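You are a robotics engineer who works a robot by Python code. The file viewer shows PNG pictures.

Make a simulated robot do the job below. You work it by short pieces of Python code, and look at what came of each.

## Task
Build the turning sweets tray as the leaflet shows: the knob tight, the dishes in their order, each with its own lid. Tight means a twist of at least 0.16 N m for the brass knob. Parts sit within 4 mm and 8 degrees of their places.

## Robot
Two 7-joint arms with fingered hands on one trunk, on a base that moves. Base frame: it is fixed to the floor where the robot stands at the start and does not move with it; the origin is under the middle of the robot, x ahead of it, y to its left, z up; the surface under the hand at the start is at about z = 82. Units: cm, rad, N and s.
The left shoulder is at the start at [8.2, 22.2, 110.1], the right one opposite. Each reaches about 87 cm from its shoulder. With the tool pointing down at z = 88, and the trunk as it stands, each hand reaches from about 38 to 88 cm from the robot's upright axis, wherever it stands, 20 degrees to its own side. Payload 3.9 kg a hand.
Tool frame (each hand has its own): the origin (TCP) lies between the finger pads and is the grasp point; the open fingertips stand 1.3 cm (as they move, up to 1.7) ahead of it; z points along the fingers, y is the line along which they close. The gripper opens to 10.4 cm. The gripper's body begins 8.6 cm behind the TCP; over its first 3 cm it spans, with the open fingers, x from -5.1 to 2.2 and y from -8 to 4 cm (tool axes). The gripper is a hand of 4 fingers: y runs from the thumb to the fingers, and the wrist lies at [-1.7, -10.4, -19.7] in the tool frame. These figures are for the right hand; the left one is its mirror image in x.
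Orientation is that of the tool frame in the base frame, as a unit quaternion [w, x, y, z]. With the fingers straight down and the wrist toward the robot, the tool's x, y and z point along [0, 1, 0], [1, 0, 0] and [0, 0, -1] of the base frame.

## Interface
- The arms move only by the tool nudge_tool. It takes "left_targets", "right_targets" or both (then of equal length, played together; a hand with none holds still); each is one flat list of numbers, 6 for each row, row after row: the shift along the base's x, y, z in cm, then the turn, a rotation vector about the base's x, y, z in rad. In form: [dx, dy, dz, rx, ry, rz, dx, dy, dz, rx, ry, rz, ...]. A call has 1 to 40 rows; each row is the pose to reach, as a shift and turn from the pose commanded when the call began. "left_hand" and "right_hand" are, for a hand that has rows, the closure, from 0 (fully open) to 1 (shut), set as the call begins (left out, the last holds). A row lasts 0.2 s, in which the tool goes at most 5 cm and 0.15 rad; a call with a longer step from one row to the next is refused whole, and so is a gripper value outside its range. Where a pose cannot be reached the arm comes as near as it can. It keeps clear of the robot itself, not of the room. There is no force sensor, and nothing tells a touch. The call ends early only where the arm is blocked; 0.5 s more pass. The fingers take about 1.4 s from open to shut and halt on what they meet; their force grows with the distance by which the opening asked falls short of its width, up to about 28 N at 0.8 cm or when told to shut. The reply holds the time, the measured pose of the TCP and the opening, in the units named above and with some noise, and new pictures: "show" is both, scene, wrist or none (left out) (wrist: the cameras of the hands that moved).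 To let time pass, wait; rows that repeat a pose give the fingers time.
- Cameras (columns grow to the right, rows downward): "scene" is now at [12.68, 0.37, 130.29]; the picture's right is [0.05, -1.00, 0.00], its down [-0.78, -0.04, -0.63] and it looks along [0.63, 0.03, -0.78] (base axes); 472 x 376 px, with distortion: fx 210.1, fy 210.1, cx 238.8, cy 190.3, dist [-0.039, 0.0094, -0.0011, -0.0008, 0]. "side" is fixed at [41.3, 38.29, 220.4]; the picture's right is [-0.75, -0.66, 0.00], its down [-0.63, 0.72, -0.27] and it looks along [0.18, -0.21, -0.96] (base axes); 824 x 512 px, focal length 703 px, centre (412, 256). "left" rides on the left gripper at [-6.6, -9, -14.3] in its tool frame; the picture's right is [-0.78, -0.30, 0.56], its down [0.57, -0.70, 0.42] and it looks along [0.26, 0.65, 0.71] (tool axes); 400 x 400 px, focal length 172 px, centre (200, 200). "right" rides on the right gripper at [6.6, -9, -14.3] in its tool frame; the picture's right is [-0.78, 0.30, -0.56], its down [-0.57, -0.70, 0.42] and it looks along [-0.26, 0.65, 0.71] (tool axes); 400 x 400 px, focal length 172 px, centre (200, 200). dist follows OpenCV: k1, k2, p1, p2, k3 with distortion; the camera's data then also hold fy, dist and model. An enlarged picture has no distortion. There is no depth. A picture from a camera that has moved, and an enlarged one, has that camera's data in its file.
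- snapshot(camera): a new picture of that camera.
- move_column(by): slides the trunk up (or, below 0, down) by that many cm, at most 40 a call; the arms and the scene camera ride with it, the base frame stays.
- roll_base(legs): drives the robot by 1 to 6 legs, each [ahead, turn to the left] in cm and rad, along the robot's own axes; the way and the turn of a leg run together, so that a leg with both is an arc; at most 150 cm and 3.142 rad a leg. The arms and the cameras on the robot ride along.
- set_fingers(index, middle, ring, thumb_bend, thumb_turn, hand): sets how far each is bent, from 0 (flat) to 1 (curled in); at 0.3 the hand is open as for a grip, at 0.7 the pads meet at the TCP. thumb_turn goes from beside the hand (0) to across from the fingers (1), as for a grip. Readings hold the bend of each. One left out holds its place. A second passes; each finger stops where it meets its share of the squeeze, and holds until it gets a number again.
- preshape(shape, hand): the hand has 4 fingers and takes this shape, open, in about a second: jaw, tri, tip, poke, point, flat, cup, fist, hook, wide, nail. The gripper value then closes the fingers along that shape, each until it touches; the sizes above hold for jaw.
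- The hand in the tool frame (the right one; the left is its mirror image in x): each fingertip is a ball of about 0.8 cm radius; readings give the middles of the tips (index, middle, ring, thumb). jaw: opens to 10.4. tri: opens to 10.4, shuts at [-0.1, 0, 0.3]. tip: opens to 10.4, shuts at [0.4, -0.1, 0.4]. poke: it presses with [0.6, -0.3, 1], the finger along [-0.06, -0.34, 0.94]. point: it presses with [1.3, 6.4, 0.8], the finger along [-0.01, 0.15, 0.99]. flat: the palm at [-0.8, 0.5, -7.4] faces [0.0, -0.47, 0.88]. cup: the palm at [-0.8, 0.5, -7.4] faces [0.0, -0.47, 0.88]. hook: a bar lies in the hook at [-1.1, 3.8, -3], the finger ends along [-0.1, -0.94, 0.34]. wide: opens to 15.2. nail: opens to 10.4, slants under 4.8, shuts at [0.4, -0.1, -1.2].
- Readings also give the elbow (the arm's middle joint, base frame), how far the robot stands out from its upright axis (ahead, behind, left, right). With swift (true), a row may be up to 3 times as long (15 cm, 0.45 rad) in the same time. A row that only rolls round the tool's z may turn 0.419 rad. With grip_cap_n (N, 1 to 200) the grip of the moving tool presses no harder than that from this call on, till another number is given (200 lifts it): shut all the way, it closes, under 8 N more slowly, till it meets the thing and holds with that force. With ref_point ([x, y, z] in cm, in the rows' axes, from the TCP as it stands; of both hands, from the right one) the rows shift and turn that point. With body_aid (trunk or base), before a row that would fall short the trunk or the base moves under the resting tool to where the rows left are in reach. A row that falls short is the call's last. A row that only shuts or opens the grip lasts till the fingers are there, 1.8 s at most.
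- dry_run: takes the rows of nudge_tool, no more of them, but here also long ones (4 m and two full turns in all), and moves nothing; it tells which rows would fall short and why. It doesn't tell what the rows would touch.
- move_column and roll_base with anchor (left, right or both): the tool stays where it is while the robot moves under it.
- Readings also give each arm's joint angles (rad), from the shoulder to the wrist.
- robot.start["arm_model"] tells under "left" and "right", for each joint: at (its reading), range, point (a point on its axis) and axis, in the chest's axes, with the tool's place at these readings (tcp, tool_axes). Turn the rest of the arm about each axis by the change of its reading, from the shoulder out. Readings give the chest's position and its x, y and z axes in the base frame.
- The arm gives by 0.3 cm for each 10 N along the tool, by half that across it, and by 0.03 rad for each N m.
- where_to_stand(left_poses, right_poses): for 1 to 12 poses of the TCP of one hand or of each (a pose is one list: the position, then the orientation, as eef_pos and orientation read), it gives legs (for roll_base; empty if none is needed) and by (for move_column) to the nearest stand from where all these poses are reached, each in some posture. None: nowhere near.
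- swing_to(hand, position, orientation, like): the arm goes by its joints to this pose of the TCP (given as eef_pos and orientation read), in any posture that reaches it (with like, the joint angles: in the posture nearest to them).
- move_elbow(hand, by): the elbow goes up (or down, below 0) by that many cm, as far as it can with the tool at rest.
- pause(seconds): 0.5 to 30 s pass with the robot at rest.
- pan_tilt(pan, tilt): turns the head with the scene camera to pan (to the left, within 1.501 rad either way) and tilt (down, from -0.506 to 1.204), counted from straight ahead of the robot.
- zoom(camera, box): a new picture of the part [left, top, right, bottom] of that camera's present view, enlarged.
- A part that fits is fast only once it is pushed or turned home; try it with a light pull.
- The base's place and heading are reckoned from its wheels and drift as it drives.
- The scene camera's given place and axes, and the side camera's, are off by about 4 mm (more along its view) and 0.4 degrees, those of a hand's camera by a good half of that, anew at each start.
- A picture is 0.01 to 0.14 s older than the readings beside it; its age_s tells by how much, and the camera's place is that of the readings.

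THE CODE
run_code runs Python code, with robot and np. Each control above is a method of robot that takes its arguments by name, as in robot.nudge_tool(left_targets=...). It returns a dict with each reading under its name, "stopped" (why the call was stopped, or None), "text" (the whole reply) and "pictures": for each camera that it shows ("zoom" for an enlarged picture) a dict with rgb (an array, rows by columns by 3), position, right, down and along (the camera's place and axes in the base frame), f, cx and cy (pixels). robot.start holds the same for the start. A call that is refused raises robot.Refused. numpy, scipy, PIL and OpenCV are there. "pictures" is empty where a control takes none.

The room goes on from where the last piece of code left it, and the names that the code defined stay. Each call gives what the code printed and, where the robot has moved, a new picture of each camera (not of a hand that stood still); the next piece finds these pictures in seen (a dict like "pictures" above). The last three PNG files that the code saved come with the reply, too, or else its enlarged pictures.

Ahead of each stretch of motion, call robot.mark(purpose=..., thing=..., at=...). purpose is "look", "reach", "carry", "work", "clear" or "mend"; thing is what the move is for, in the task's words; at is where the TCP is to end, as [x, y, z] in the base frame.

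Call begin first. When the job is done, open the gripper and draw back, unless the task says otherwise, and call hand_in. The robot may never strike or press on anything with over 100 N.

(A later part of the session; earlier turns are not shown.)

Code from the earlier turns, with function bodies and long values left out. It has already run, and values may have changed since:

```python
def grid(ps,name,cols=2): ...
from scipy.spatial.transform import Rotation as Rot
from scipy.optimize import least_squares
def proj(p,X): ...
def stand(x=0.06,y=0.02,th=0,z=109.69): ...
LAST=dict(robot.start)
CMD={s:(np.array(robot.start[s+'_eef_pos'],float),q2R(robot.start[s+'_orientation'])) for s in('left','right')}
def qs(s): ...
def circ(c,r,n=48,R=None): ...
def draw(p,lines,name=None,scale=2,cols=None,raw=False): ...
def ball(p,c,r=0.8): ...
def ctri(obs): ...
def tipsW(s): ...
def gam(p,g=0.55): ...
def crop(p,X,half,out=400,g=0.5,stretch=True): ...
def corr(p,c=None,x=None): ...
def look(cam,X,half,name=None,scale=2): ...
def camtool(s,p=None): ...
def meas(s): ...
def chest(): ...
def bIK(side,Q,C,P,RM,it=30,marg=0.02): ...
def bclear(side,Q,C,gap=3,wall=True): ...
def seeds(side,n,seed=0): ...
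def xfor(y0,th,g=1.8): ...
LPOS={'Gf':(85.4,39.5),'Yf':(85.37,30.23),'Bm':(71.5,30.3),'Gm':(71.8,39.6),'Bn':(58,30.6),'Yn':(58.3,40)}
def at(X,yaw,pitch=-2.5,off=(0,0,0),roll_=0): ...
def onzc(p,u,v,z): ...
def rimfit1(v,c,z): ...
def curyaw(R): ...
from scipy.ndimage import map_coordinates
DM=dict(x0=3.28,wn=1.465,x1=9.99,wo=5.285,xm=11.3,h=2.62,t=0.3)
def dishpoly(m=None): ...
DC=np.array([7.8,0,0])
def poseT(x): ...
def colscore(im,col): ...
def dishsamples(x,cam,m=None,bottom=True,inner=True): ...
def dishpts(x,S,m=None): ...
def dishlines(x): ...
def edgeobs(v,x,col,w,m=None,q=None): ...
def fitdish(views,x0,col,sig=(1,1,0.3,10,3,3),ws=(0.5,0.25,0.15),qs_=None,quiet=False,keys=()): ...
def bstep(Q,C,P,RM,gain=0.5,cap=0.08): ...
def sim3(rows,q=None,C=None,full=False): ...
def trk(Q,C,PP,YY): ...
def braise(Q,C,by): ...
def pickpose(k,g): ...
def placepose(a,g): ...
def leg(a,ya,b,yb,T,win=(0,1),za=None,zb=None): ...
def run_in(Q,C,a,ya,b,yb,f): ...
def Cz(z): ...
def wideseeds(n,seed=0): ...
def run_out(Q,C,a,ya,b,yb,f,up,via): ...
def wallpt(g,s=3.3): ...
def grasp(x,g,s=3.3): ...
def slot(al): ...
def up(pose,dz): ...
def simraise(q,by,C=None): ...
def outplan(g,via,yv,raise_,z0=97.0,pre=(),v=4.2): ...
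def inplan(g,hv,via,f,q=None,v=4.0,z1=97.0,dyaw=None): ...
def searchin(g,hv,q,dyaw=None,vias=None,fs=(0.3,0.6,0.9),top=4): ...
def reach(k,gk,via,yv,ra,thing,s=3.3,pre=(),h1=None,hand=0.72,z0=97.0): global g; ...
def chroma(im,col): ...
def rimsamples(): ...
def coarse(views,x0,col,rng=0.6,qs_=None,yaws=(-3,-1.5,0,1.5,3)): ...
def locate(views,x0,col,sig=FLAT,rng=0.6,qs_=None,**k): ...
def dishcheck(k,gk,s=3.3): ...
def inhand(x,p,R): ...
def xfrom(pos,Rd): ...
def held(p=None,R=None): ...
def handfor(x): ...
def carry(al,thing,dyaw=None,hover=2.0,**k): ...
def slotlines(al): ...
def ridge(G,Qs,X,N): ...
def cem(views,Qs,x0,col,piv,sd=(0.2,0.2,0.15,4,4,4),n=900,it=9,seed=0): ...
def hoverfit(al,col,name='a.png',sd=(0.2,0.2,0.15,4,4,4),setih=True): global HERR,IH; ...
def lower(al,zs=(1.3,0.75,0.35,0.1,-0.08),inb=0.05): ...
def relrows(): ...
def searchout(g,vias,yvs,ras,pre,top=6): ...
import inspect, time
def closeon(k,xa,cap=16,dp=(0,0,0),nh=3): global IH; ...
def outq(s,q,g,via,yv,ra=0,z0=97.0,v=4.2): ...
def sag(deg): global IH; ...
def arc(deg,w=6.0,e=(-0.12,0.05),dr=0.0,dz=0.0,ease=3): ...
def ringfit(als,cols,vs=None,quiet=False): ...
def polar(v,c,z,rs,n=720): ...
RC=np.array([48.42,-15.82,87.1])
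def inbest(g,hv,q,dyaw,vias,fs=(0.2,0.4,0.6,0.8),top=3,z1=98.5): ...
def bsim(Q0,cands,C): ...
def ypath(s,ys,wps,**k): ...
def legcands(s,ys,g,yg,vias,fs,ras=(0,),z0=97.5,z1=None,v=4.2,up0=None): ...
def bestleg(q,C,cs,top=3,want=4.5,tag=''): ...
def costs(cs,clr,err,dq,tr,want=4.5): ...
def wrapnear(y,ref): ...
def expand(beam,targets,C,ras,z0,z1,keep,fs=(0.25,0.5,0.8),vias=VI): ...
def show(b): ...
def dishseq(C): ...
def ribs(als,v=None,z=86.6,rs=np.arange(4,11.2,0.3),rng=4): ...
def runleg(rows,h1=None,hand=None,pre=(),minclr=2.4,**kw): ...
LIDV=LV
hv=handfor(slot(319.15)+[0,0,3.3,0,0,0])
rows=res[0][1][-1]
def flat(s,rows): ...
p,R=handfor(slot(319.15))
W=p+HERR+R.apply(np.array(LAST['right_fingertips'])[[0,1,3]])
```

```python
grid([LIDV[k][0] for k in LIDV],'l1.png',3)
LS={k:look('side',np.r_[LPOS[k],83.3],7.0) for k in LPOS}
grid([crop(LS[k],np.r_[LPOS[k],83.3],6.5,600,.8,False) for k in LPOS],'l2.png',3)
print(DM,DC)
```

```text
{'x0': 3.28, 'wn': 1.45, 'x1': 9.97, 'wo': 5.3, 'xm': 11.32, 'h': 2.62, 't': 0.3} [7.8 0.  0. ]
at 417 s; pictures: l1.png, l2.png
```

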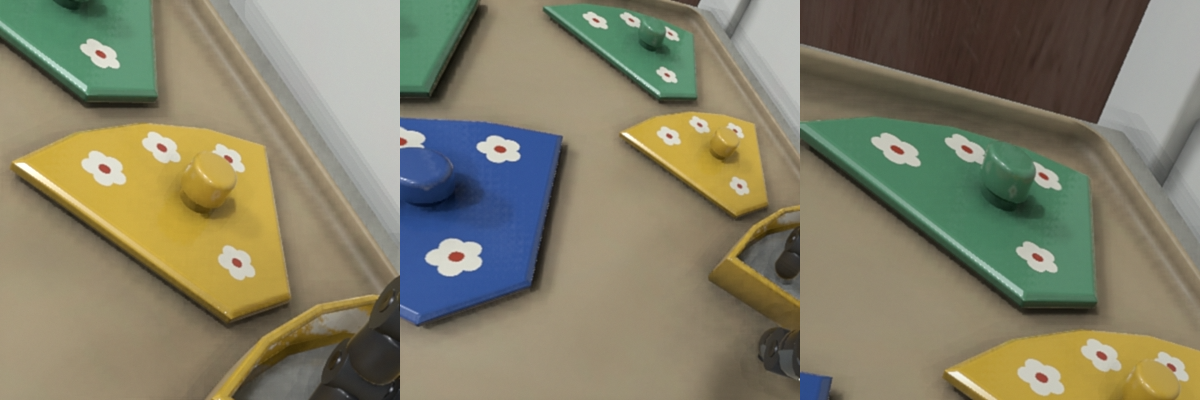

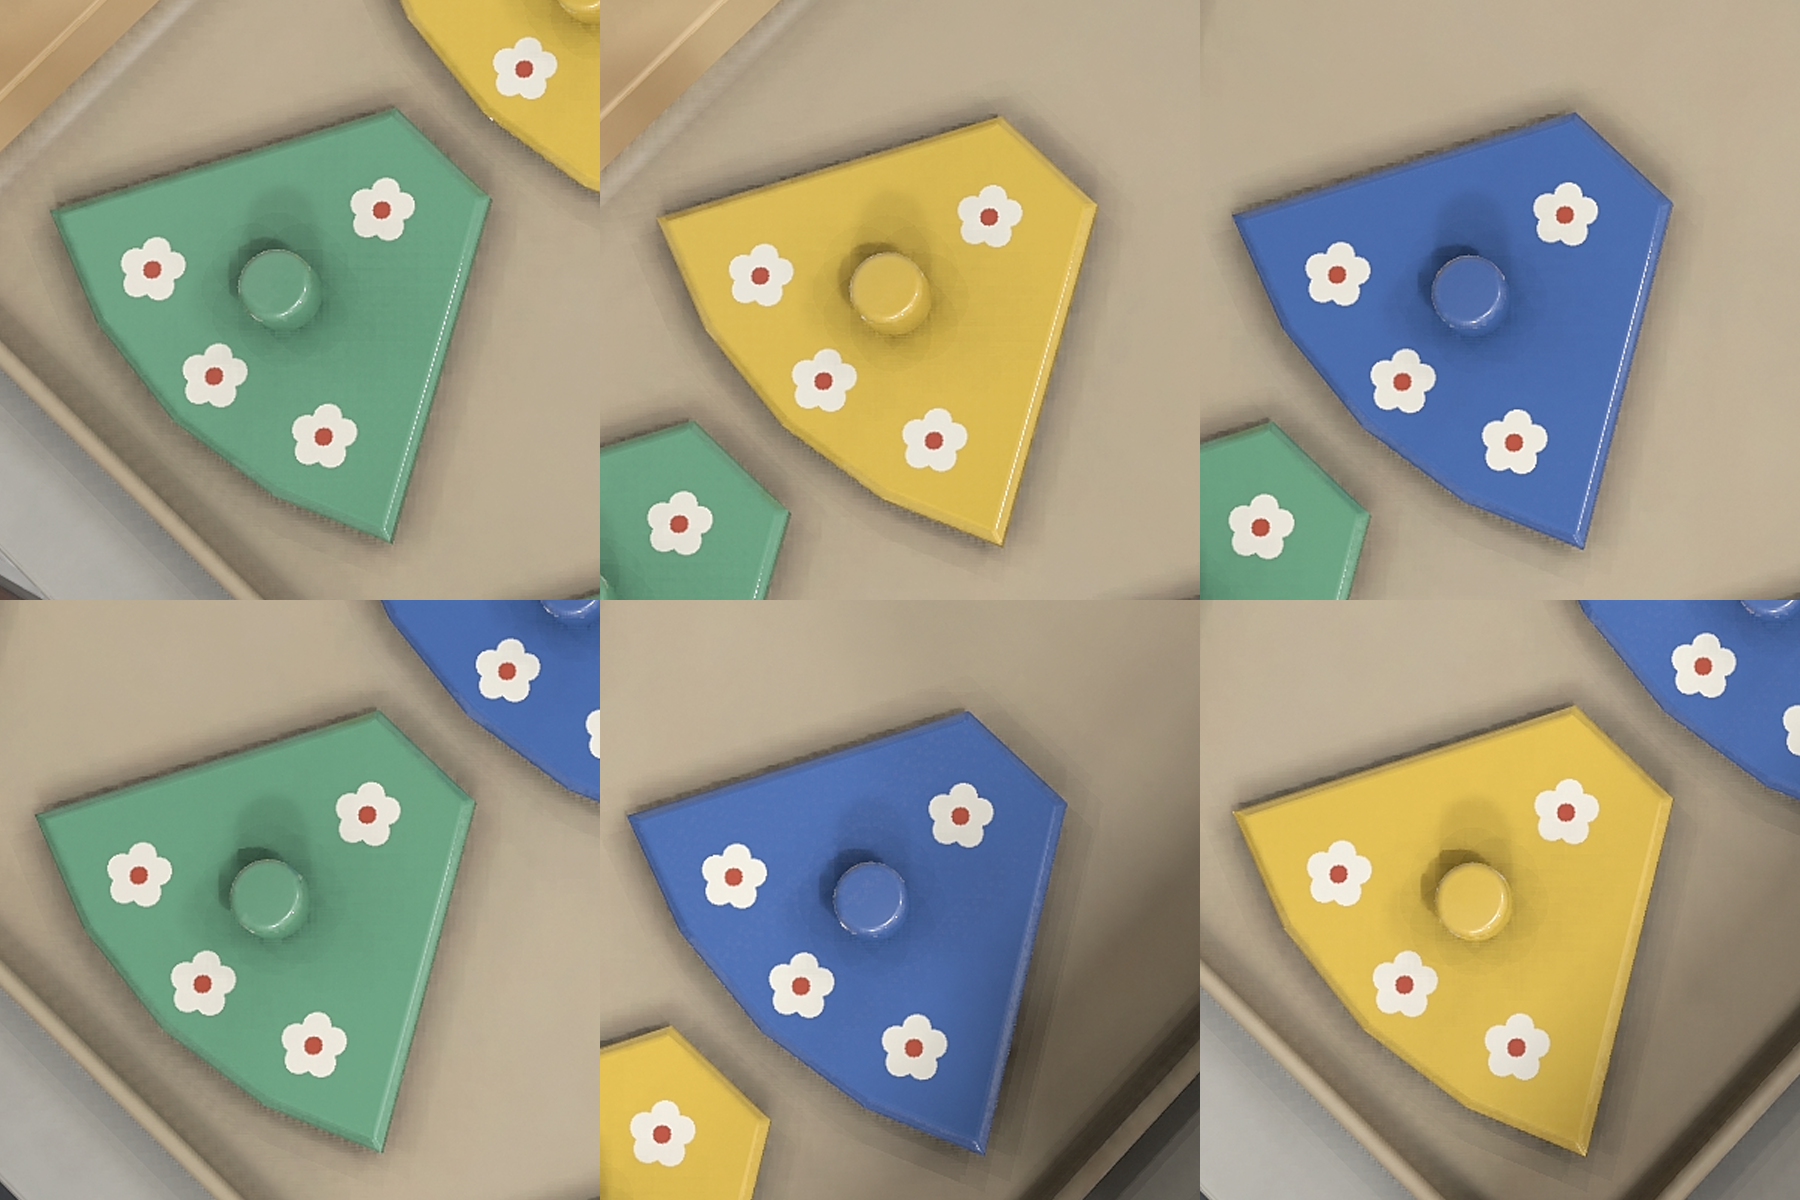

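```python
from scipy import ndimage as ndi
def dots(v,minarea=4):
    im=v['rgb'].astype(float); r,g_,b=im[...,0],im[...,1],im[...,2]; red=(r-g_)/(r+20); lab,n=ndi.label((red>0.3)&((g_-b)/(r+20)<0.2)); out=[]
    for i,sl in enumerate(ndi.find_objects(lab)):
        m=lab[sl]==i+1; A=m.sum()
        if A<minarea or A>2500 or A<0.5*m.size: continue
        k=int(np.ceil(np.sqrt(A/np.pi)*1.6))+1; s=(slice(max(sl[0].start-k,0),sl[0].stop+k),slice(max(sl[1].start-k,0),sl[1].stop+k)); M=lab[s]==i+1
        d=ndi.distance_transform_edt(~M); rr=np.sqrt(A/np.pi); ring=(d>max(1.2,0.35*rr))&(d<=max(2.2,0.9*rr)); px=im[s][ring]
        white=(px.max(1)-px.min(1))/(px.max(1)+10)<0.28
        if white.mean()<0.85 or px[:,1].mean()<1.35*g_[s][M].mean(): continue
        w=np.clip((red[s]-np.median(red[s][ring]))/(np.median(red[s][M])-np.median(red[s][ring])),0,1)*(d<=max(1.5,0.35*rr)); yy,xx=np.mgrid[:w.shape[0],:w.shape[1]]
        out.append(((w*xx).sum()/w.sum()+s[1].start+0.5,(w*yy).sum()/w.sum()+s[0].start+0.5,rr))
    return np.array(out).reshape(-1,3)
# height of the plate's top from hand and side views
for k in ('Yf','Gf'):
    a,b=LIDV[k]; Da,Db=dots(a),dots(b); Xb=[onzc(b,u,w,83.2) for u,w,_ in Db]
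    for (u,w,_),X in zip(Db,Xb):
        if np.linalg.norm(X[:2]-LPOS[k])>3.8: continue
        e=np.linalg.norm(Da[:,:2]-proj(corr(a),X),axis=1)
        if e.min()<14: print(k,ctri([(b,u,w),(a,*Da[e.argmin(),:2])]))
ZL=83.2; LD={}
for k in LPOS:
    D=dots(LS[k]); X=np.array([onzc(LS[k],u,w,ZL) for u,w,_ in D]); X=X[np.linalg.norm(X[:,:2]-LPOS[k],axis=1)<3.8]; X=X[np.argsort(X[:,1])]; X=np.r_[X[:1],X[1:][np.argsort(-X[1:,0])]]; LD[k]=X
    u=X[2]-X[0]; h=np.degrees(np.arctan2(u[1],u[0])); Lc=Rot.from_euler('z',-h,degrees=True).apply(X-X[0]); print(k,X[0].round(2),round(h,2),Lc[1:,:2].round(3).tolist())
```

```text
Yf (array([85.25, 27.61, 83.19]), array([0., 0.]))
Yf (array([85.36, 32.63, 83.21]), array([0.02, 0.02]))
Yf (array([82.64, 32.  , 83.18]), array([0.03, 0.03]))
Gf (array([85.46, 36.94, 83.23]), array([0.04, 0.04]))
Gf (array([85.57, 41.94, 83.25]), array([0.05, 0.05]))
Gf (array([82.85, 41.31, 83.24]), array([0.06, 0.06]))
Gf [85.5  36.92 83.2 ] 88.39 [[4.302, -2.701], [5.001, -0.0], [4.304, 2.7]]
Yf [85.24 27.61 83.2 ] 88.39 [[4.302, -2.699], [5.003, 0.0], [4.303, 2.701]]
Bm [71.74 27.99 83.2 ] 88.39 [[4.302, -2.701], [5.003, 0.0], [4.303, 2.701]]
Gm [72.  37.3 83.2] 88.38 [[4.302, -2.701], [5.003, -0.0], [4.303, 2.701]]
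Bn [58.24 28.38 83.2 ] 88.38 [[4.304, -2.702], [5.005, -0.0], [4.304, 2.702]]
Yn [58.5  37.68 83.2 ] 88.4 [[4.302, -2.703], [5.004, 0.0], [4.304, 2.701]]
at 417 s; pictures: none, as the robot has not moved
```

```python
def outline(k,z=83.03):
    v=LS[k]; q=corr(v); col=k[0]; Rz=Rot.from_euler('z',88.39,degrees=True); G=chroma(v['rgb'],col); P=dishpoly(); d0=5.2; T=lambda L:np.r_[LD[k][0][:2],0]+Rz.apply(np.c_[L[:,0]-d0,L[:,1],np.full(len(L),z)]); out=[]
    for i in range(len(P)):
        a,b=P[i],P[(i+1)%len(P)]; e=(b-a)/np.linalg.norm(b-a); n=np.array([e[1],-e[0]]); s=np.linspace(-0.6,0.6,121); o=[]
        for t in (0.3,0.4,0.5,0.6,0.7):
            uv=proj(q,T(a+(b-a)*t+s[:,None]*n))-0.5; im=v['rgb'].astype(float); c=np.array([map_coordinates(im[...,j],[uv[:,1],uv[:,0]],order=1) for j in range(3)]).T; ch=c/(c.sum(1,keepdims=True)+1)
            f=(ch-ch[-10:].mean(0))@(ch[:10].mean(0)-ch[-10:].mean(0)); f/=f[:10].mean(); o.append(s[0]+np.clip(f,0,1).sum()*0.01)
        out.append((n,np.mean(o)))
    A=np.array([[*n,1] for n,_ in out]); b=np.array([o for _,o in out]); x=np.linalg.lstsq(A,b,rcond=None)[0]; print(k,b.round(3),'shift',x[:2].round(3),'grow',x[2].round(3),'res',(b-A@x).round(2))
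for k in LPOS: outline(k)
# the same measure on a dish's top edge came out as DM; the lid's knob:
ims=[]
for k,v in [('Yf',LIDV['Yf'][0]),('Yf',LS['Yf']),('Yn',LS['Yn'])]:
    Rz=Rot.from_euler('z',88.39,degrees=True); c=LD[k][0]+Rz.apply([2.6,0,0]); ims.append(draw(crop(v,c+[0,0,0.7],2.2,600,.7,False),[circ(c+[0,0,z],0.8) for z in (0,0.5,1.5)],scale=1))
grid(ims,'l1.png',3)
```

```text
Gf [-0.07  0.15  0.16  0.15  0.15 -0.04 -0.15] shift [0.15 0.01] grow 0.013 res [ 0.01  0.01 -0.   -0.01 -0.    0.01 -0.01]
Yf [-0.04  0.15  0.17  0.17  0.16 -0.07 -0.14] shift [ 0.15 -0.01] grow 0.014 res [ 0.01 -0.01  0.    0.    0.01  0.   -0.01]
Bm [-0.08  0.15  0.15  0.15  0.16 -0.08 -0.15] shift [ 0.15 -0.  ] grow 0.002 res [-0.    0.   -0.   -0.01  0.01 -0.01  0.01]
Gm [-0.07  0.15  0.14  0.14  0.16 -0.07 -0.13] shift [0.14 0.  ] grow 0.01 res [-0.    0.01 -0.01 -0.01  0.02 -0.01  0.01]
Bn [-0.06  0.15  0.13  0.15  0.15 -0.07 -0.13] shift [ 0.14 -0.  ] grow 0.009 res [-0.    0.01 -0.02 -0.    0.01 -0.01  0.01]
Yn [-0.06  0.17  0.15  0.16  0.17 -0.06 -0.13] shift [0.15 0.  ] grow 0.018 res [-0.    0.01 -0.02 -0.    0.01 -0.    0.  ]
at 417 s; pictures: l1.png
```

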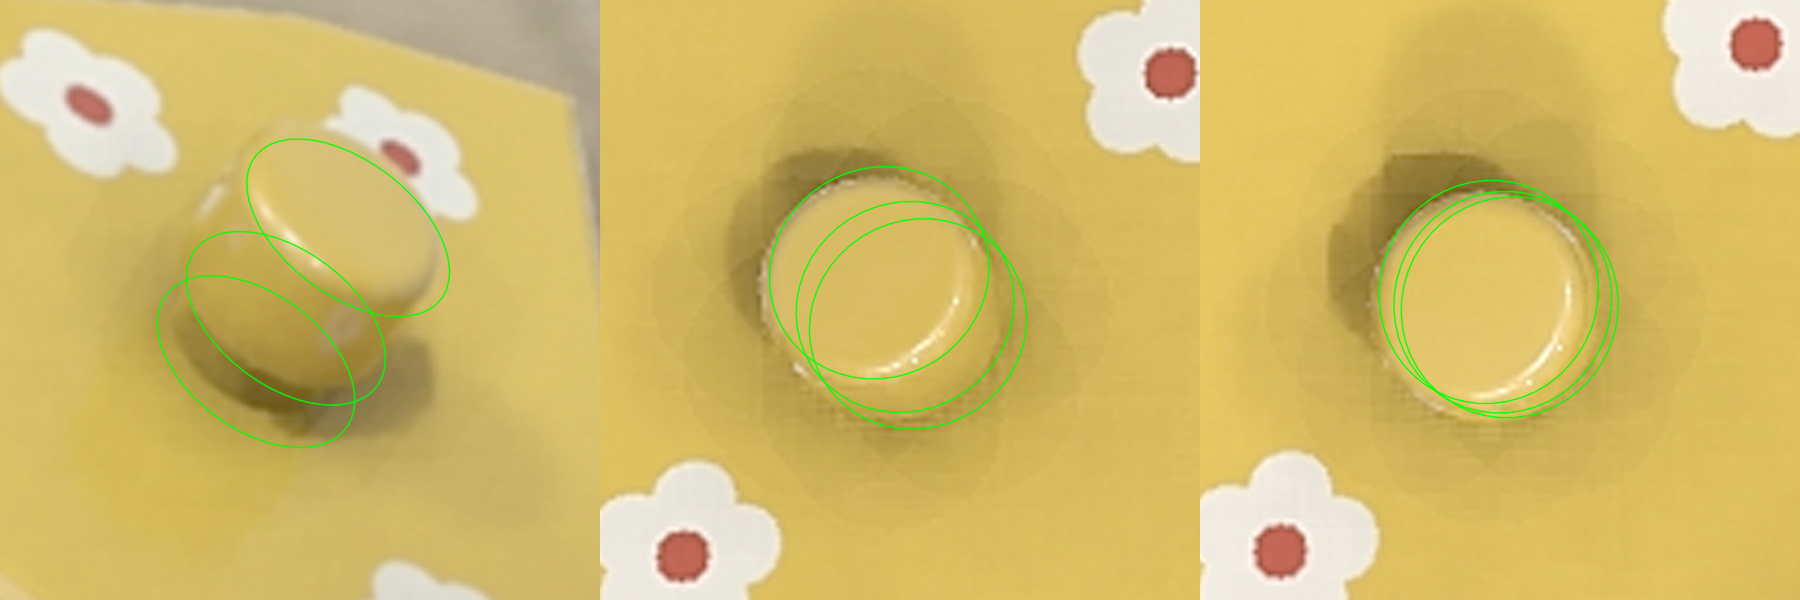

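```python
DOT=np.array([[5.05,0,0],[9.35,-2.7,0],[10.05,0,0],[9.35,2.7,0]]); LK=np.array([7.75,0,0.95]); OFFL=np.array([-0.17,0,0.35]); LP=-2.5; TH=0.3
LX={k:np.r_[LD[k][0]+Rot.from_euler('z',88.39,degrees=True).apply([7.8-5.05,0,0]),88.39,0,0] for k in LD}
def lidgrasp(x,yaw,pitch=LP): return at(poseT(x)[0](LK),yaw,pitch,off=OFFL)
def lidslot(al): return slot(al)+[0,0,TH,0,0,0]
def Rzs(y): c,s=np.cos(y),np.sin(y); M=np.zeros(y.shape+(3,3)); M[...,0,0]=M[...,1,1]=c; M[...,0,1]=-s; M[...,1,0]=s; M[...,2,2]=1; return M
def seg(W,v=4.2,w=0.13,blend=3.0,v0=1.0,v1=0.5,acc=1.2):
    """W: rows of x,y,z,yaw(rad),tau -> sampled rows"""
    d=np.diff(W,axis=0); L=np.maximum(np.maximum(np.linalg.norm(d[:,:3],axis=1),np.abs(d[:,3])*v/w),1e-6); s=np.r_[0,np.cumsum(L)]
    g=np.linspace(0,s[-1],200); gm=(g[1:]+g[:-1])/2; vel=np.minimum(v,np.minimum(np.sqrt((v0*.5)**2+2*acc*gm),np.sqrt((v1*.5)**2+acc*(s[-1]-gm))))
    T=np.r_[0,np.cumsum(np.diff(g)/vel)]; N=int(np.ceil(T[-1])); t=np.interp(T[-1]*np.arange(1,N+1)/N,T,g); lin=lambda t:np.stack([np.interp(t,s,W[:,k]) for k in range(5)],-1); X=lin(t)
    for i in range(1,len(s)-1):
        b=min(blend,L[i-1]/2,L[i]/2); m=np.abs(t-s[i])<b
        if m.any(): u=(t[m]-s[i]+b)/(2*b); A,B=lin(s[i]-b+u*b),lin(s[i]+u*b); X[m]=A+(B-A)*u[:,None]
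    return X
def leg(s,ys,g,yg,via,f,ra,z0,z1):
    a,b=np.radians(ys),np.radians(yg); W=np.array([[*s[0],a,0],[*s[0][:2],z0,a,0],[*via,a+(b-a)*f,0.5],[*g[0][:2],z1,b,1],[*g[0],b,1]],float)
    if ra: X1=seg(W[:3]); X=np.vstack([X1,seg(W[2:])]); k=len(X1)
    else: X=seg(W); k=-1
    return X,k
def tilts(s,ys,g,yg):
    A=Rot.from_euler('z',-ys,degrees=True)*s[1]; B=Rot.from_euler('z',-yg,degrees=True)*g[1]; return A,(B*A.inv()).as_rotvec()
def legrows(s,ys,g,yg,via,f,ra,z0,z1):
    X,k=leg(s,ys,g,yg,via,f,ra,z0,z1); A,d=tilts(s,ys,g,yg); rows=[(x[:3].copy(),Rot.from_euler('z',x[3])*Rot.from_rotvec(d*x[4])*A) for x in X]
    return rows[:k]+[('raise',ra)]+rows[k:] if ra else rows
def bsim2(Q,legs,C):
    """legs: (X,k,ra,Amat,d)"""
    N=len(legs); n=np.array([len(l[0]) for l in legs]); X=np.zeros((N,n.max(),5))
    for j,l in enumerate(legs): X[j,:n[j]]=l[0]
    kk=np.array([l[1] for l in legs]); ra=np.array([l[2] for l in legs],float); A=np.array([l[3] for l in legs]); d=np.array([l[4] for l in legs]); Q=Q.copy(); clr=np.full(N,99.); err=np.zeros(N); dq=np.zeros(N); tr=np.zeros(N)
    for k in range(n.max()):
        alive=(k<n)&(err<0.5)&(clr>0.5); ir=np.where(alive&(kk==k))[0]
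        if len(ir): Q[ir]=braise(Q[ir],C,ra[ir])
        i=np.where(alive)[0]
        if not len(i): break
        RM=Rzs(X[i,k,3])@Rot.from_rotvec(d[i]*X[i,k,4:5]).as_matrix()@A[i]; Qn,e=bstep(Q[i].copy(),C,X[i,k,:3],RM); dd=np.abs(Qn-Q[i]).max(1); dq[i]=np.maximum(dq[i],dd); tr[i]+=dd; Q[i]=Qn; err[i]=np.maximum(err[i],e); clr[i]=np.minimum(clr[i],bclear('right',Qn,C,wall=False))
    return Q,clr,err,dq,tr,n
def expand2(beam,targets,C,ras,z0,z1,keep,fs,vias,per=2,want=4.5):
    legs=[];Q0=[];own=[]
    for b in beam:
        for g_,y_,info in targets(b):
            A,d=tilts(b['s'],b['y'],g_,y_); A=A.as_matrix()
            for via in (vias(b['s'][0],g_[0]) if callable(vias) else vias):
                for f in fs:
                    for ra in ras: X,k=leg(b['s'],b['y'],g_,y_,via,f,ra,z0,z1); legs.append((X,k,ra,A,d)); Q0.append(b['q']); own.append((b,g_,y_,info,(tuple(via),f,ra,z0,z1)))
    Q,clr,err,dq,tr,n=bsim2(np.array(Q0),legs,C); ra=np.array([l[2]!=0 for l in legs])
    co=0.05*n+0.7*ra+2*np.maximum(0,dq-0.25)+0.1*tr+0.6*np.maximum(0,want-clr)+3*np.maximum(0,2.8-clr)+20*(err>0.1)+np.array([o[0]['cost'] for o in own]); out=[]; sn={}; cnt={}
    for j in np.argsort(co):
        b,g_,y_,info,par=own[j]; done=tuple(sorted(b.get('done',())+(info,),key=str)); key=(done,round(y_/30),tuple(np.round(Q[j][[2,4]]/1.0)))
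        if key in sn or cnt.get(done,0)>=per: continue
        sn[key]=1; cnt[done]=cnt.get(done,0)+1
        out.append(dict(q=Q[j],s=g_,y=y_,cost=co[j],info=info,par=par,done=b.get('done',())+(info,),log=b['log']+[(info,round(y_),par[:3],int(n[j]),'clr %.1f err %.2f dq %.2f'%(clr[j],err[j],dq[j]))]))
        if len(out)>=keep: break
    return out
SL={'B':(19.15,199.15),'Y':(79.15,259.15),'G':(139.15,319.15)}
def lidvias(a,b):
    t=a if a[1]>b[1] else b; x=max(t[0]-6,60)
    return [(60,-1,97),(x,2,97),(x+4,10,96),(66,-8,97)]
def outtargets(YW):
    def f(b):
        o=[]
        for k,ys in YW.items():
            if k in b.get('done',()): continue
            for y in ys:
                y1=wrapnear(y,b['y'])
                for yy in (y1,y1-360*np.sign(y1-b['y'])):
                    if abs(yy-b['y'])<265: o.append((lidgrasp(LX[k],y),yy,k))
        return o
    return f
def intargets(b):
    o=[]; k=b['info']
    for al in SL[k[0]]:
        if al in b['done']: continue
        d=(al-88.39+180)%360-180
        for dd in (d,d-360*np.sign(d)):
            if abs(dd)<255: o.append((lidgrasp(lidslot(al),b['y']+dd),b['y']+dd,al))
    return o
def lidround(beam,YW,C,keep=14):
    beam=expand2(beam,outtargets(YW),C,(0,8),97,90,keep,(0.3,0.6,0.9),lidvias,per=5)
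    return expand2(beam,intargets,C,(0,),90,97,keep//2+1,(0.15,0.4,0.7),lidvias,per=2)
t0=time.time(); C1=chest()
YW1={'Bm':(0,20,40,60,75),'Gm':(15,40,60),'Bn':(65,85,105,125),'Yn':(75,90,105)}
B0=[dict(q=qs('right'),s=up(CMD['right'],0.9),y=wrapnear(curyaw(CMD['right'][1]),319),cost=0,log=[],done=())]
B1_=lidround(B0,YW1,C1)
for b in B1_: show(b)
print(time.time()-t0)
```

```text
cost 2.4
    Bm 400 ((np.float64(65.69554618306269), 2, 97), 0.6, 0) 21 clr 6.0 err 0.02 dq 0.18
    19.15 331 ((np.float64(69.69554618306269), 10, 96), 0.4, 0) 19 clr 6.0 err 0.00 dq 0.20
cost 2.6
    Bm 360 ((60, -1, 97), 0.9, 0) 22 clr 4.1 err 0.01 dq 0.15
    19.15 291 ((np.float64(69.80124832738775), 10, 96), 0.4, 0) 19 clr 4.5 err 0.00 dq 0.12
cost 3.2
    Bn 125 ((60, 2, 97), 0.6, 0) 34 clr 4.7 err 0.02 dq 0.18
    19.15 56 ((64, 10, 96), 0.4, 0) 19 clr 5.5 err 0.00 dq 0.19
cost 3.5
    Bn 125 ((60, 2, 97), 0.6, 0) 34 clr 4.7 err 0.02 dq 0.18
    199.15 236 ((64, 10, 96), 0.4, 0) 23 clr 5.5 err 0.00 dq 0.18
cost 3.6
    Yn 90 ((64, 10, 96), 0.6, 0) 39 clr 5.4 err 0.02 dq 0.18
    79.15 81 ((60, 2, 97), 0.15, 0) 20 clr 5.9 err 0.00 dq 0.15
cost 3.7
    Bn 125 ((60, 2, 97), 0.6, 0) 34 clr 4.7 err 0.02 dq 0.18
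    199.15 236 ((64, 10, 96), 0.7, 0) 27 clr 5.5 err 0.00 dq 0.23
cost 3.8
    Bm 400 ((np.float64(65.69554618306269), 2, 97), 0.6, 0) 21 clr 6.0 err 0.02 dq 0.18
    199.15 151 ((np.float64(69.69554618306269), 10, 96), 0.15, 0) 41 clr 7.0 err 0.00 dq 0.27
cost 3.9
    Gm 375 ((np.float64(70.02127847434265), 10, 96), 0.6, 8) 29 clr 6.6 err 0.02 dq 0.16
    319.15 246 ((np.float64(70.02127847434265), 10, 96), 0.4, 0) 25 clr 7.7 err 0.00 dq 0.21
7.712912321090698
at 417 s; pictures: none, as the robot has not moved
```

```python
t0=time.time(); BB=[B1_]
for r_ in range(3): BB.append(lidround(BB[-1],YW1,C1,keep=16))
for b in BB[-1][:5]: show(b); print(b['q'].round(2))
print(time.time()-t0)
```

```text
cost 11.5
    Bm 360 ((60, -1, 97), 0.9, 0) 22 clr 4.1 err 0.01 dq 0.15
    19.15 291 ((np.float64(69.80124832738775), 10, 96), 0.4, 0) 19 clr 4.5 err 0.00 dq 0.12
    Yn 90 ((60, 2, 97), 0.6, 0) 35 clr 4.7 err 0.00 dq 0.16
    79.15 81 ((60, 2, 97), 0.15, 0) 20 clr 5.9 err 0.00 dq 0.17
    Gm 40 ((60, -1, 97), 0.6, 0) 21 clr 4.5 err 0.03 dq 0.21
    139.15 91 ((60, -1, 97), 0.15, 0) 24 clr 4.2 err 0.01 dq 0.29
    Bn 105 ((60, 2, 97), 0.9, 0) 20 clr 5.6 err 0.00 dq 0.21
    199.15 216 ((64, 10, 96), 0.4, 0) 23 clr 6.2 err 0.00 dq 0.15
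[ 0.29  2.25 -1.56  1.91 -1.05  1.1  -0.22]
cost 11.6
    Bm 360 ((60, -1, 97), 0.9, 0) 22 clr 4.1 err 0.01 dq 0.15
    19.15 291 ((np.float64(69.80124832738775), 10, 96), 0.4, 0) 19 clr 4.5 err 0.00 dq 0.12
    Bn 125 ((60, 2, 97), 0.6, 0) 30 clr 4.7 err 0.00 dq 0.13
    199.15 236 ((64, 10, 96), 0.4, 0) 23 clr 6.0 err 0.00 dq 0.18
    Yn 90 ((64, 10, 96), 0.6, 0) 27 clr 4.9 err 0.00 dq 0.17
    79.15 81 ((60, 2, 97), 0.15, 0) 20 clr 5.8 err 0.00 dq 0.17
    Gm 40 ((60, -1, 97), 0.6, 0) 21 clr 4.5 err 0.03 dq 0.21
    139.15 91 ((60, -1, 97), 0.15, 0) 24 clr 4.2 err 0.01 dq 0.29
[ 0.05  2.34 -1.76  2.2   0.8   0.85  0.06]
cost 11.7
    Bm 360 ((60, -1, 97), 0.9, 0) 22 clr 4.1 err 0.01 dq 0.15
    19.15 291 ((np.float64(69.80124832738775), 10, 96), 0.4, 0) 19 clr 4.5 err 0.00 dq 0.12
    Yn 105 ((66, -8, 97), 0.6, 0) 34 clr 4.6 err 0.00 dq 0.17
    79.15 96 ((60, 2, 97), 0.4, 0) 20 clr 5.5 err 0.00 dq 0.13
    Bn 105 ((60, 2, 97), 0.6, 0) 18 clr 6.7 err 0.00 dq 0.12
    199.15 216 ((64, 10, 96), 0.4, 0) 23 clr 7.2 err 0.00 dq 0.15
    Gm 375 ((np.float64(70.02127847434265), 10, 96), 0.3, 0) 32 clr 4.3 err 0.00 dq 0.17
    319.15 246 ((66, -8, 97), 0.7, 0) 25 clr 5.0 err 0.00 dq 0.20
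[ 0.96  2.11 -1.96  1.58 -1.47  1.28 -0.59]
cost 11.8
    Bm 360 ((60, -1, 97), 0.9, 0) 22 clr 4.1 err 0.01 dq 0.15
    19.15 291 ((np.float64(69.80124832738775), 10, 96), 0.4, 0) 19 clr 4.5 err 0.00 dq 0.12
    Bn 125 ((60, 2, 97), 0.6, 0) 30 clr 4.7 err 0.00 dq 0.13
    199.15 236 ((64, 10, 96), 0.4, 0) 23 clr 6.0 err 0.00 dq 0.18
    Yn 90 ((64, 10, 96), 0.6, 0) 27 clr 4.9 err 0.00 dq 0.17
    79.15 81 ((60, 2, 97), 0.15, 0) 20 clr 5.8 err 0.00 dq 0.17
    Gm 40 ((60, -1, 97), 0.6, 0) 21 clr 4.5 err 0.03 dq 0.21
    319.15 -89 ((np.float64(65.95905536458123), 2, 97), 0.15, 0) 32 clr 5.1 err 0.00 dq 0.17
[ 0.77  2.23 -1.87  2.15  1.2  -1.12  2.8 ]
cost 12.5
    Bm 400 ((np.float64(65.69554618306269), 2, 97), 0.6, 0) 21 clr 6.0 err 0.02 dq 0.18
    19.15 331 ((np.float64(69.69554618306269), 10, 96), 0.4, 0) 19 clr 6.0 err 0.00 dq 0.20
    Gm 375 ((np.float64(70.02127847434265), 10, 96), 0.3, 8) 27 clr 5.8 err 0.00 dq 0.13
    319.15 246 ((np.float64(70.02127847434265), 10, 96), 0.4, 0) 25 clr 7.7 err 0.01 dq 0.21
    Bn 125 ((60, -1, 97), 0.3, 0) 24 clr 7.2 err 0.00 dq 0.15
    199.15 236 ((64, 10, 96), 0.4, 0) 23 clr 6.9 err 0.00 dq 0.17
    Yn 90 ((64, 10, 96), 0.6, 0) 27 clr 6.0 err 0.00 dq 0.16
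    259.15 261 ((60, -1, 97), 0.4, 0) 31 clr 6.6 err 0.00 dq 0.16
[ 0.43  2.28 -1.64  1.94 -1.61  0.98 -0.56]
50.46993708610535
at 417 s; pictures: none, as the robot has not moved
```

```python
t0=time.time()
def farbeam(k,C,ys=(0,10,20,30)):
    out=[]
    for y in ys:
        g_=lidgrasp(LX[k],y,-5); Qs,e=bIK('right',seeds('right',30),C,np.tile(g_[0],(30,1)),np.tile(g_[1].as_matrix(),(30,1,1)),marg=0.12); c=bclear('right',Qs,C,wall=False); ok=np.where((e<0.1)&(c>3.5))[0]; ok=ok[np.argsort(-c[ok])][:2]
        out+=[dict(q=Qs[j],s=g_,y=y,cost=0.6*max(0,4.5-c[j]),info=k,done=(k,),log=[(k,y,Qs[j].round(2).tolist(),round(c[j],1))]) for j in ok]
    return out
for y0,th,z in [(26,55,126),(29,55,126),(26,60,127)]:
    x0=xfor(y0,th,2.4); C=stand(x0,y0,th,z); print('== stand',x0,y0,th,z)
    for k in ('Gf','Yf'):
        fb=farbeam(k,C)
        if not fb: print(k,'none'); continue
        for b in expand2(fb,intargets,C,(0,),90,97,2,(0.15,0.4,0.7),lidvias,per=1): show(b)
print(time.time()-t0)
```

```text
== stand -5.5 26 55 126
cost 21.5
    Gf 20 [1.17, 0.9, -2.45, 0.51, 2.7, -0.21, 0.2] 5.7
    139.15 71 ((60, -1, 97), 0.7, 0) 24 clr 7.6 err 0.55 dq 0.36
cost 22.5
    Gf 20 [1.17, 0.9, -2.45, 0.51, 2.7, -0.21, 0.2] 5.7
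    319.15 251 ((60, -1, 97), 0.15, 0) 45 clr 7.8 err 0.65 dq 0.32
cost 1.9
    Yf 20 [0.93, 1.3, -2.08, 0.83, 0.65, 0.07, 1.86] 6.1
    259.15 191 ((60, -1, 97), 0.7, 0) 31 clr 7.3 err 0.02 dq 0.17
cost 2.0
    Yf 20 [0.93, 1.3, -2.08, 0.83, 0.65, 0.07, 1.86] 6.1
    79.15 11 ((np.float64(79.23078157313117), 2, 97), 0.15, 0) 22 clr 3.8 err 0.02 dq 0.34
== stand -5.25 29 55 126
cost 1.4
    Gf 10 [0.83, 1.19, -1.56, 0.85, 1.01, -0.39, 1.31] 5.1
    319.15 -119 ((np.float64(83.51578118948348), 10, 96), 0.4, 0) 25 clr 6.1 err 0.00 dq 0.13
cost 2.4
    Gf 30 [1.05, 1.08, -1.95, 0.56, 2.6, -0.28, -0.27] 6.4
    139.15 81 ((np.float64(79.46392477704214), 2, 97), 0.4, 0) 26 clr 6.3 err 0.01 dq 0.55
cost 1.8
    Yf 20 [0.87, 1.36, -1.95, 0.92, 0.88, 0.03, 1.54] 5.9
    79.15 11 ((np.float64(79.23078157313117), 2, 97), 0.15, 0) 22 clr 3.8 err 0.01 dq 0.21
cost 1.9
    Yf 20 [0.87, 1.36, -1.95, 0.92, 0.88, 0.03, 1.54] 5.9
    259.15 191 ((60, -1, 97), 0.4, 0) 31 clr 7.1 err 0.01 dq 0.16
== stand -4.75 26 60 127
cost 1.4
    Gf 20 [0.98, 1.22, -2.11, 0.84, 1.04, -0.06, 1.57] 5.9
    319.15 -109 ((np.float64(83.4885341703219), 10, 96), 0.4, 0) 25 clr 7.1 err 0.01 dq 0.11
cost 1.6
    Gf 20 [0.98, 1.22, -2.11, 0.84, 1.04, -0.06, 1.57] 5.9
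    139.15 71 ((np.float64(83.4885341703219), 10, 96), 0.15, 0) 26 clr 7.1 err 0.01 dq 0.14
cost 1.7
    Yf 20 [0.39, 1.38, -1.12, 0.99, 1.1, -0.23, 0.96] 6.4
    79.15 11 ((np.float64(79.23078157313117), 2, 97), 0.15, 0) 22 clr 3.8 err 0.03 dq 0.18
cost 2.0
    Yf 0 [0.79, 1.37, -1.74, 0.66, -1.3, 0.3, -2.4] 8.5
    259.15 -189 ((np.float64(79.28708535044655), 2, 97), 0.4, 0) 33 clr 4.7 err 0.00 dq 0.20
8.074185132980347
at 417 s; pictures: none, as the robot has not moved
```

```python
COL={19.15:'B',79.15:'Y',139.15:'G',199.15:'B',259.15:'Y',319.15:'G'}; DS={al:slot(al) for al in COL}
def dishside(als,name='a.png',store=True):
    ims=[]
    for al in als:
        v=look('side',DS[al][:3],7.5); x=locate([v],DS[al],COL[al],rng=0.35); d=Rot.from_euler('z',-al,degrees=True).apply(np.r_[x[:2]-slot(al)[:2],0])
        print('   ',al,'off radial %.2f tangential %.2f turn %.1f'%(d[0],d[1],(x[3]-al+180)%360-180))
        if store: DS[al]=x
        ims.append(draw(crop(v,x[:3],6.5,600,.8,False),dishlines(x)[:2],scale=1))
    grid(ims,name,3)
dishside([19.15,79.15,139.15,199.15,259.15])
vs=look('side',RC,14); print(rimfit1(vs,RC,RC[2]))
```

```text
dish B [ 55.73 -13.37  88.92  18.4   -0.    -0.  ] n [52] med 0.026 
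    19.15 off radial -0.10 tangential -0.08 turn -0.7
dish Y [49.97 -8.35 88.92 78.68 -0.    0.  ] n [44] med 0.011 
    79.15 off radial -0.17 tangential -0.12 turn -0.5
dish G [ 42.45 -10.67  88.92 138.82  -0.    -0.  ] n [61] med 0.014 
    139.15 off radial 0.08 tangential 0.01 turn -0.3
dish B [ 41.08 -18.35  88.92 200.99  -0.    -0.  ] n [62] med 0.028 
    199.15 off radial -0.04 tangential -0.02 turn 1.8
dish Y [ 46.99 -23.42  88.92 260.28  -0.     0.  ] n [38] med 0.016 
    259.15 off radial -0.06 tangential 0.03 turn 1.1
(array([ 48.41, -15.8 ,  11.81]), 85)
at 417 s; pictures: a.png
```

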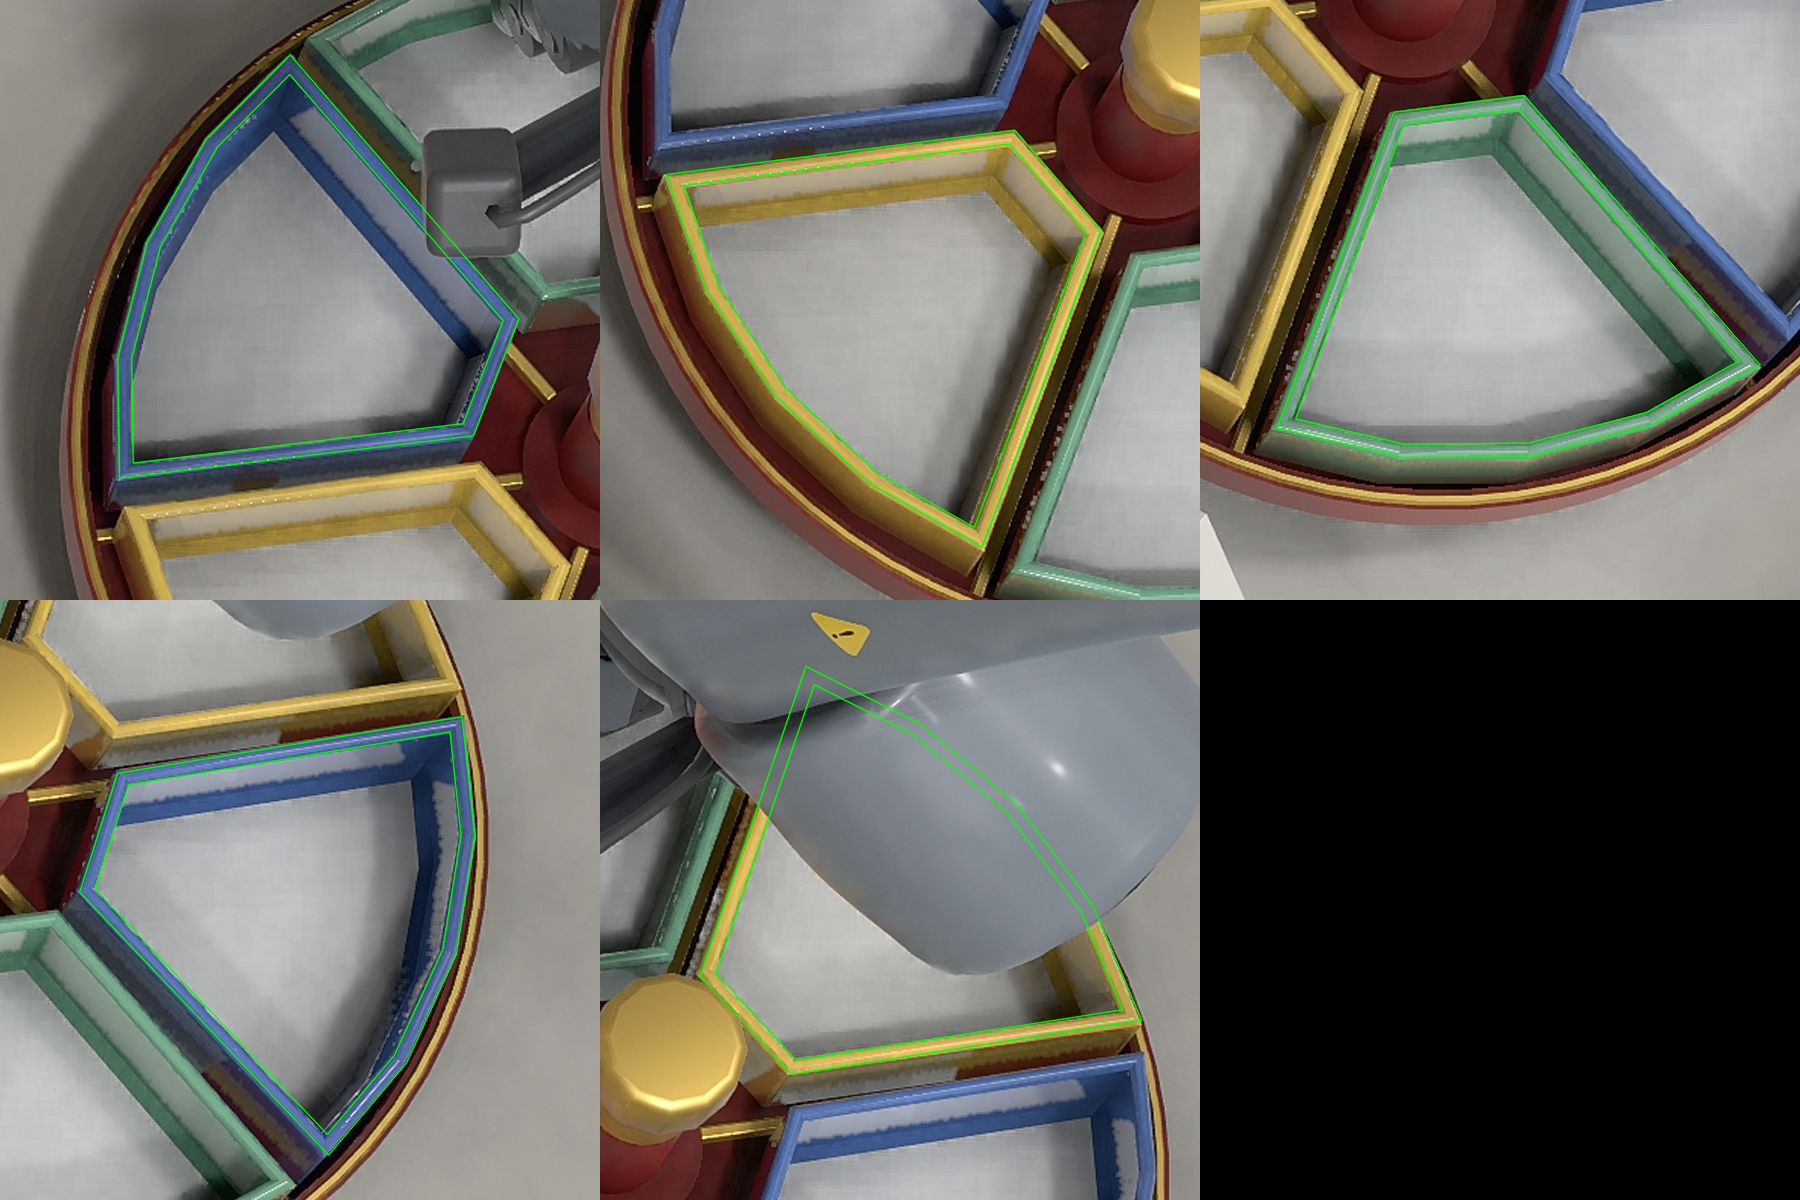

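```python
def lidlines(x,th=TH):
    P=dishpoly(); T,R=poseT(x); cl=lambda z:T(np.c_[np.vstack([P,P[:1]]),np.full(len(P)+1,z)]); return [cl(-0.1),circ(T(np.r_[7.75,0,1.4]),0.75,R=R)]+[circ(d,0.2,12,R) for d in T(DOT)]
def matchdots(v,q,X,tol=0.8):
    D=dots(v); uv=proj(q,X); sc=q['f']/((X-q['position'])@q['along']); I=[];U=[]
    for j in range(len(X)):
        if not len(D): break
        e=np.linalg.norm(D[:,:2]-uv[j],axis=1)/sc[j]; k=e.argmin()
        if e[k]<tol: I.append(j);U.append(D[k,:2])
    return np.array(I,int),np.array(U).reshape(-1,2),sc[I]
def fitlid(views,x0,sig=(1,1,0.002,10,0.01,0.01),Qs=None,quiet=False,tol=0.9):
    Qs=Qs or [corr(v) for v in views]; x0=np.array(x0,float); M=[matchdots(v,q,poseT(x0)[0](DOT),tol) for v,q in zip(views,Qs)]
    def res(x):
        X=poseT(x)[0](DOT); return np.concatenate([((proj(q,X[I])-U)/sc[:,None]/0.015).ravel() for q,(I,U,sc) in zip(Qs,M) if len(I)]+[(x-x0)/np.array(sig)])
    s=least_squares(res,x0,x_scale=[1,1,1,10,10,10],loss='soft_l1',f_scale=2)
    if not quiet: print('lid',s.x.round(2),'dots',[m[0].tolist() for m in M],'rms',round(float(np.sqrt(np.mean(s.fun[:-6]**2))*.015),3) if len(s.fun)>6 else None)
    return s.x
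def lidcheck(k):
    x=LX[k]; v=look('right',x[:3],7.5); xa=fitlid([v],x,sig=(1,1,0.25,10,0.01,0.01)); p,R=camtool('right',v); kn=R.inv().apply(poseT(xa)[0](LK)-p); print('knob minus grip centre (tool axes)',kn-OFFL)
    T=tipsW('right'); vs_=look('side',x[:3],7.5)
    grid([draw(gam(v,.75),lidlines(xa)+[ball(v,t) for t in T[[0,1,3]]],scale=2),draw(crop(vs_,x[:3],7,800,.8,False),lidlines(x)+[ball(vs_,t) for t in T[[0,1,3]]],scale=1)],'a.png',2); return xa,kn-OFFL
LK=np.array([7.75,0,1.0])
def planout(k,yaws,y0,then=None,top=3,ras=(0,8)):
    B0=[dict(q=qs('right'),s=up(CMD['right'],0.9),y=y0,cost=0,log=[],done=())]; C=chest()
    b=expand2(B0,outtargets({k:yaws}),C,ras,97,90,8,(0.3,0.45,0.6,0.75,0.9),lidvias,per=8)
    tg_=lambda b:[t for t in intargets(b) if t[2]==then]
    c=expand2(b,tg_,C,(0,),90,97,top,(0.15,0.4,0.7),lidvias,per=top)
    for x in c: show(x)
    first=[x for x in b if x['log']==c[0]['log'][:1]][0]; return first,B0[0]
def goout(first,b0,thing,hand=0.70,pre=None):
    global YAW
    p,R=CMD['right']; pre=[(p+[0,0,z],R) for z in(0.0,0.15,0.9)] if pre is None else pre
    rows=legrows(b0['s'],b0['y'],first['s'],first['y'],*first['par']); robot.mark(purpose='reach',thing=thing,at=[round(float(a),1) for a in first['s'][0]]); runleg(rows,hand=hand,pre=pre); YAW=first['y']
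LX['Bm']=fitlid([look('side',LX['Bm'][:3],7)],LX['Bm'])
first,b0=planout('Bm',(30,40,50),wrapnear(curyaw(CMD['right'][1]),319),then=19.15)
assert first['cost']<3
goout(first,b0,'blue lid'); xa,dk=lidcheck('Bm')
```

```text
lid [71.82 30.74 83.2  88.38 -0.   -0.  ] dots [[0, 1, 2, 3]] rms 0.001
cost 2.4
    Bm 390 ((np.float64(65.71798689252005), 2, 97), 0.45, 0) 21 clr 5.4 err 0.02 dq 0.16
    19.15 321 ((np.float64(69.71798689252005), 10, 96), 0.4, 0) 19 clr 5.8 err 0.00 dq 0.16
cost 13.8
    Bm 390 ((66, -8, 97), 0.45, 8) 27 clr 1.4 err 0.02 dq 0.29
    19.15 321 ((np.float64(65.71798689252005), 2, 97), 0.7, 0) 19 clr 1.9 err 0.01 dq 0.33
cost 14.4
    Bm 390 ((66, -8, 97), 0.45, 8) 27 clr 1.4 err 0.02 dq 0.29
    19.15 321 ((np.float64(69.71798689252005), 10, 96), 0.15, 0) 21 clr 1.9 err 0.01 dq 0.52
24 {'clr': 5.3, 'k': 23, 'what': ('leaf', 'elb'), 'err': 0.03, 'dq': 0.17, 'elb': [45.0, -1.0, 119.0]} [ 0.77  1.2  -1.08  0.99 -1.97  0.57 -2.51] every row is in reach right fingertips a
right t 423.0 stop None pos [71.57 30.74 84.6 ] err [-0.15 -0.1   0.05] (read [-0.21 -0.14  0.09] ) rot [-2. -0. -3.] w 3.14 
   q [ 0.8   1.22 -1.14  1.   -1.96  0.55 -2.48] elb [45.12, -1.09, 119.43] chest [-6.45, 6.07, 124.8] clr (6.0, 'leaf', 'elb')
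   tips [[0.95, 2.31, 0.34], [-1.11, 2.27, 0.41], [-3.03, -0.73, -5.43], [-0.12, -2.46, 0.21]] bend [0.58, 0.58, 0.95, 0.57, 1.0]
lid [71.64 30.59 83.19 88.42 -0.   -0.  ] dots [[2, 3]] rms 0.0
knob minus grip centre (tool axes) [-0.03 -0.06  0.05]
at 423 s; pictures: scene, right, side, a.png
```

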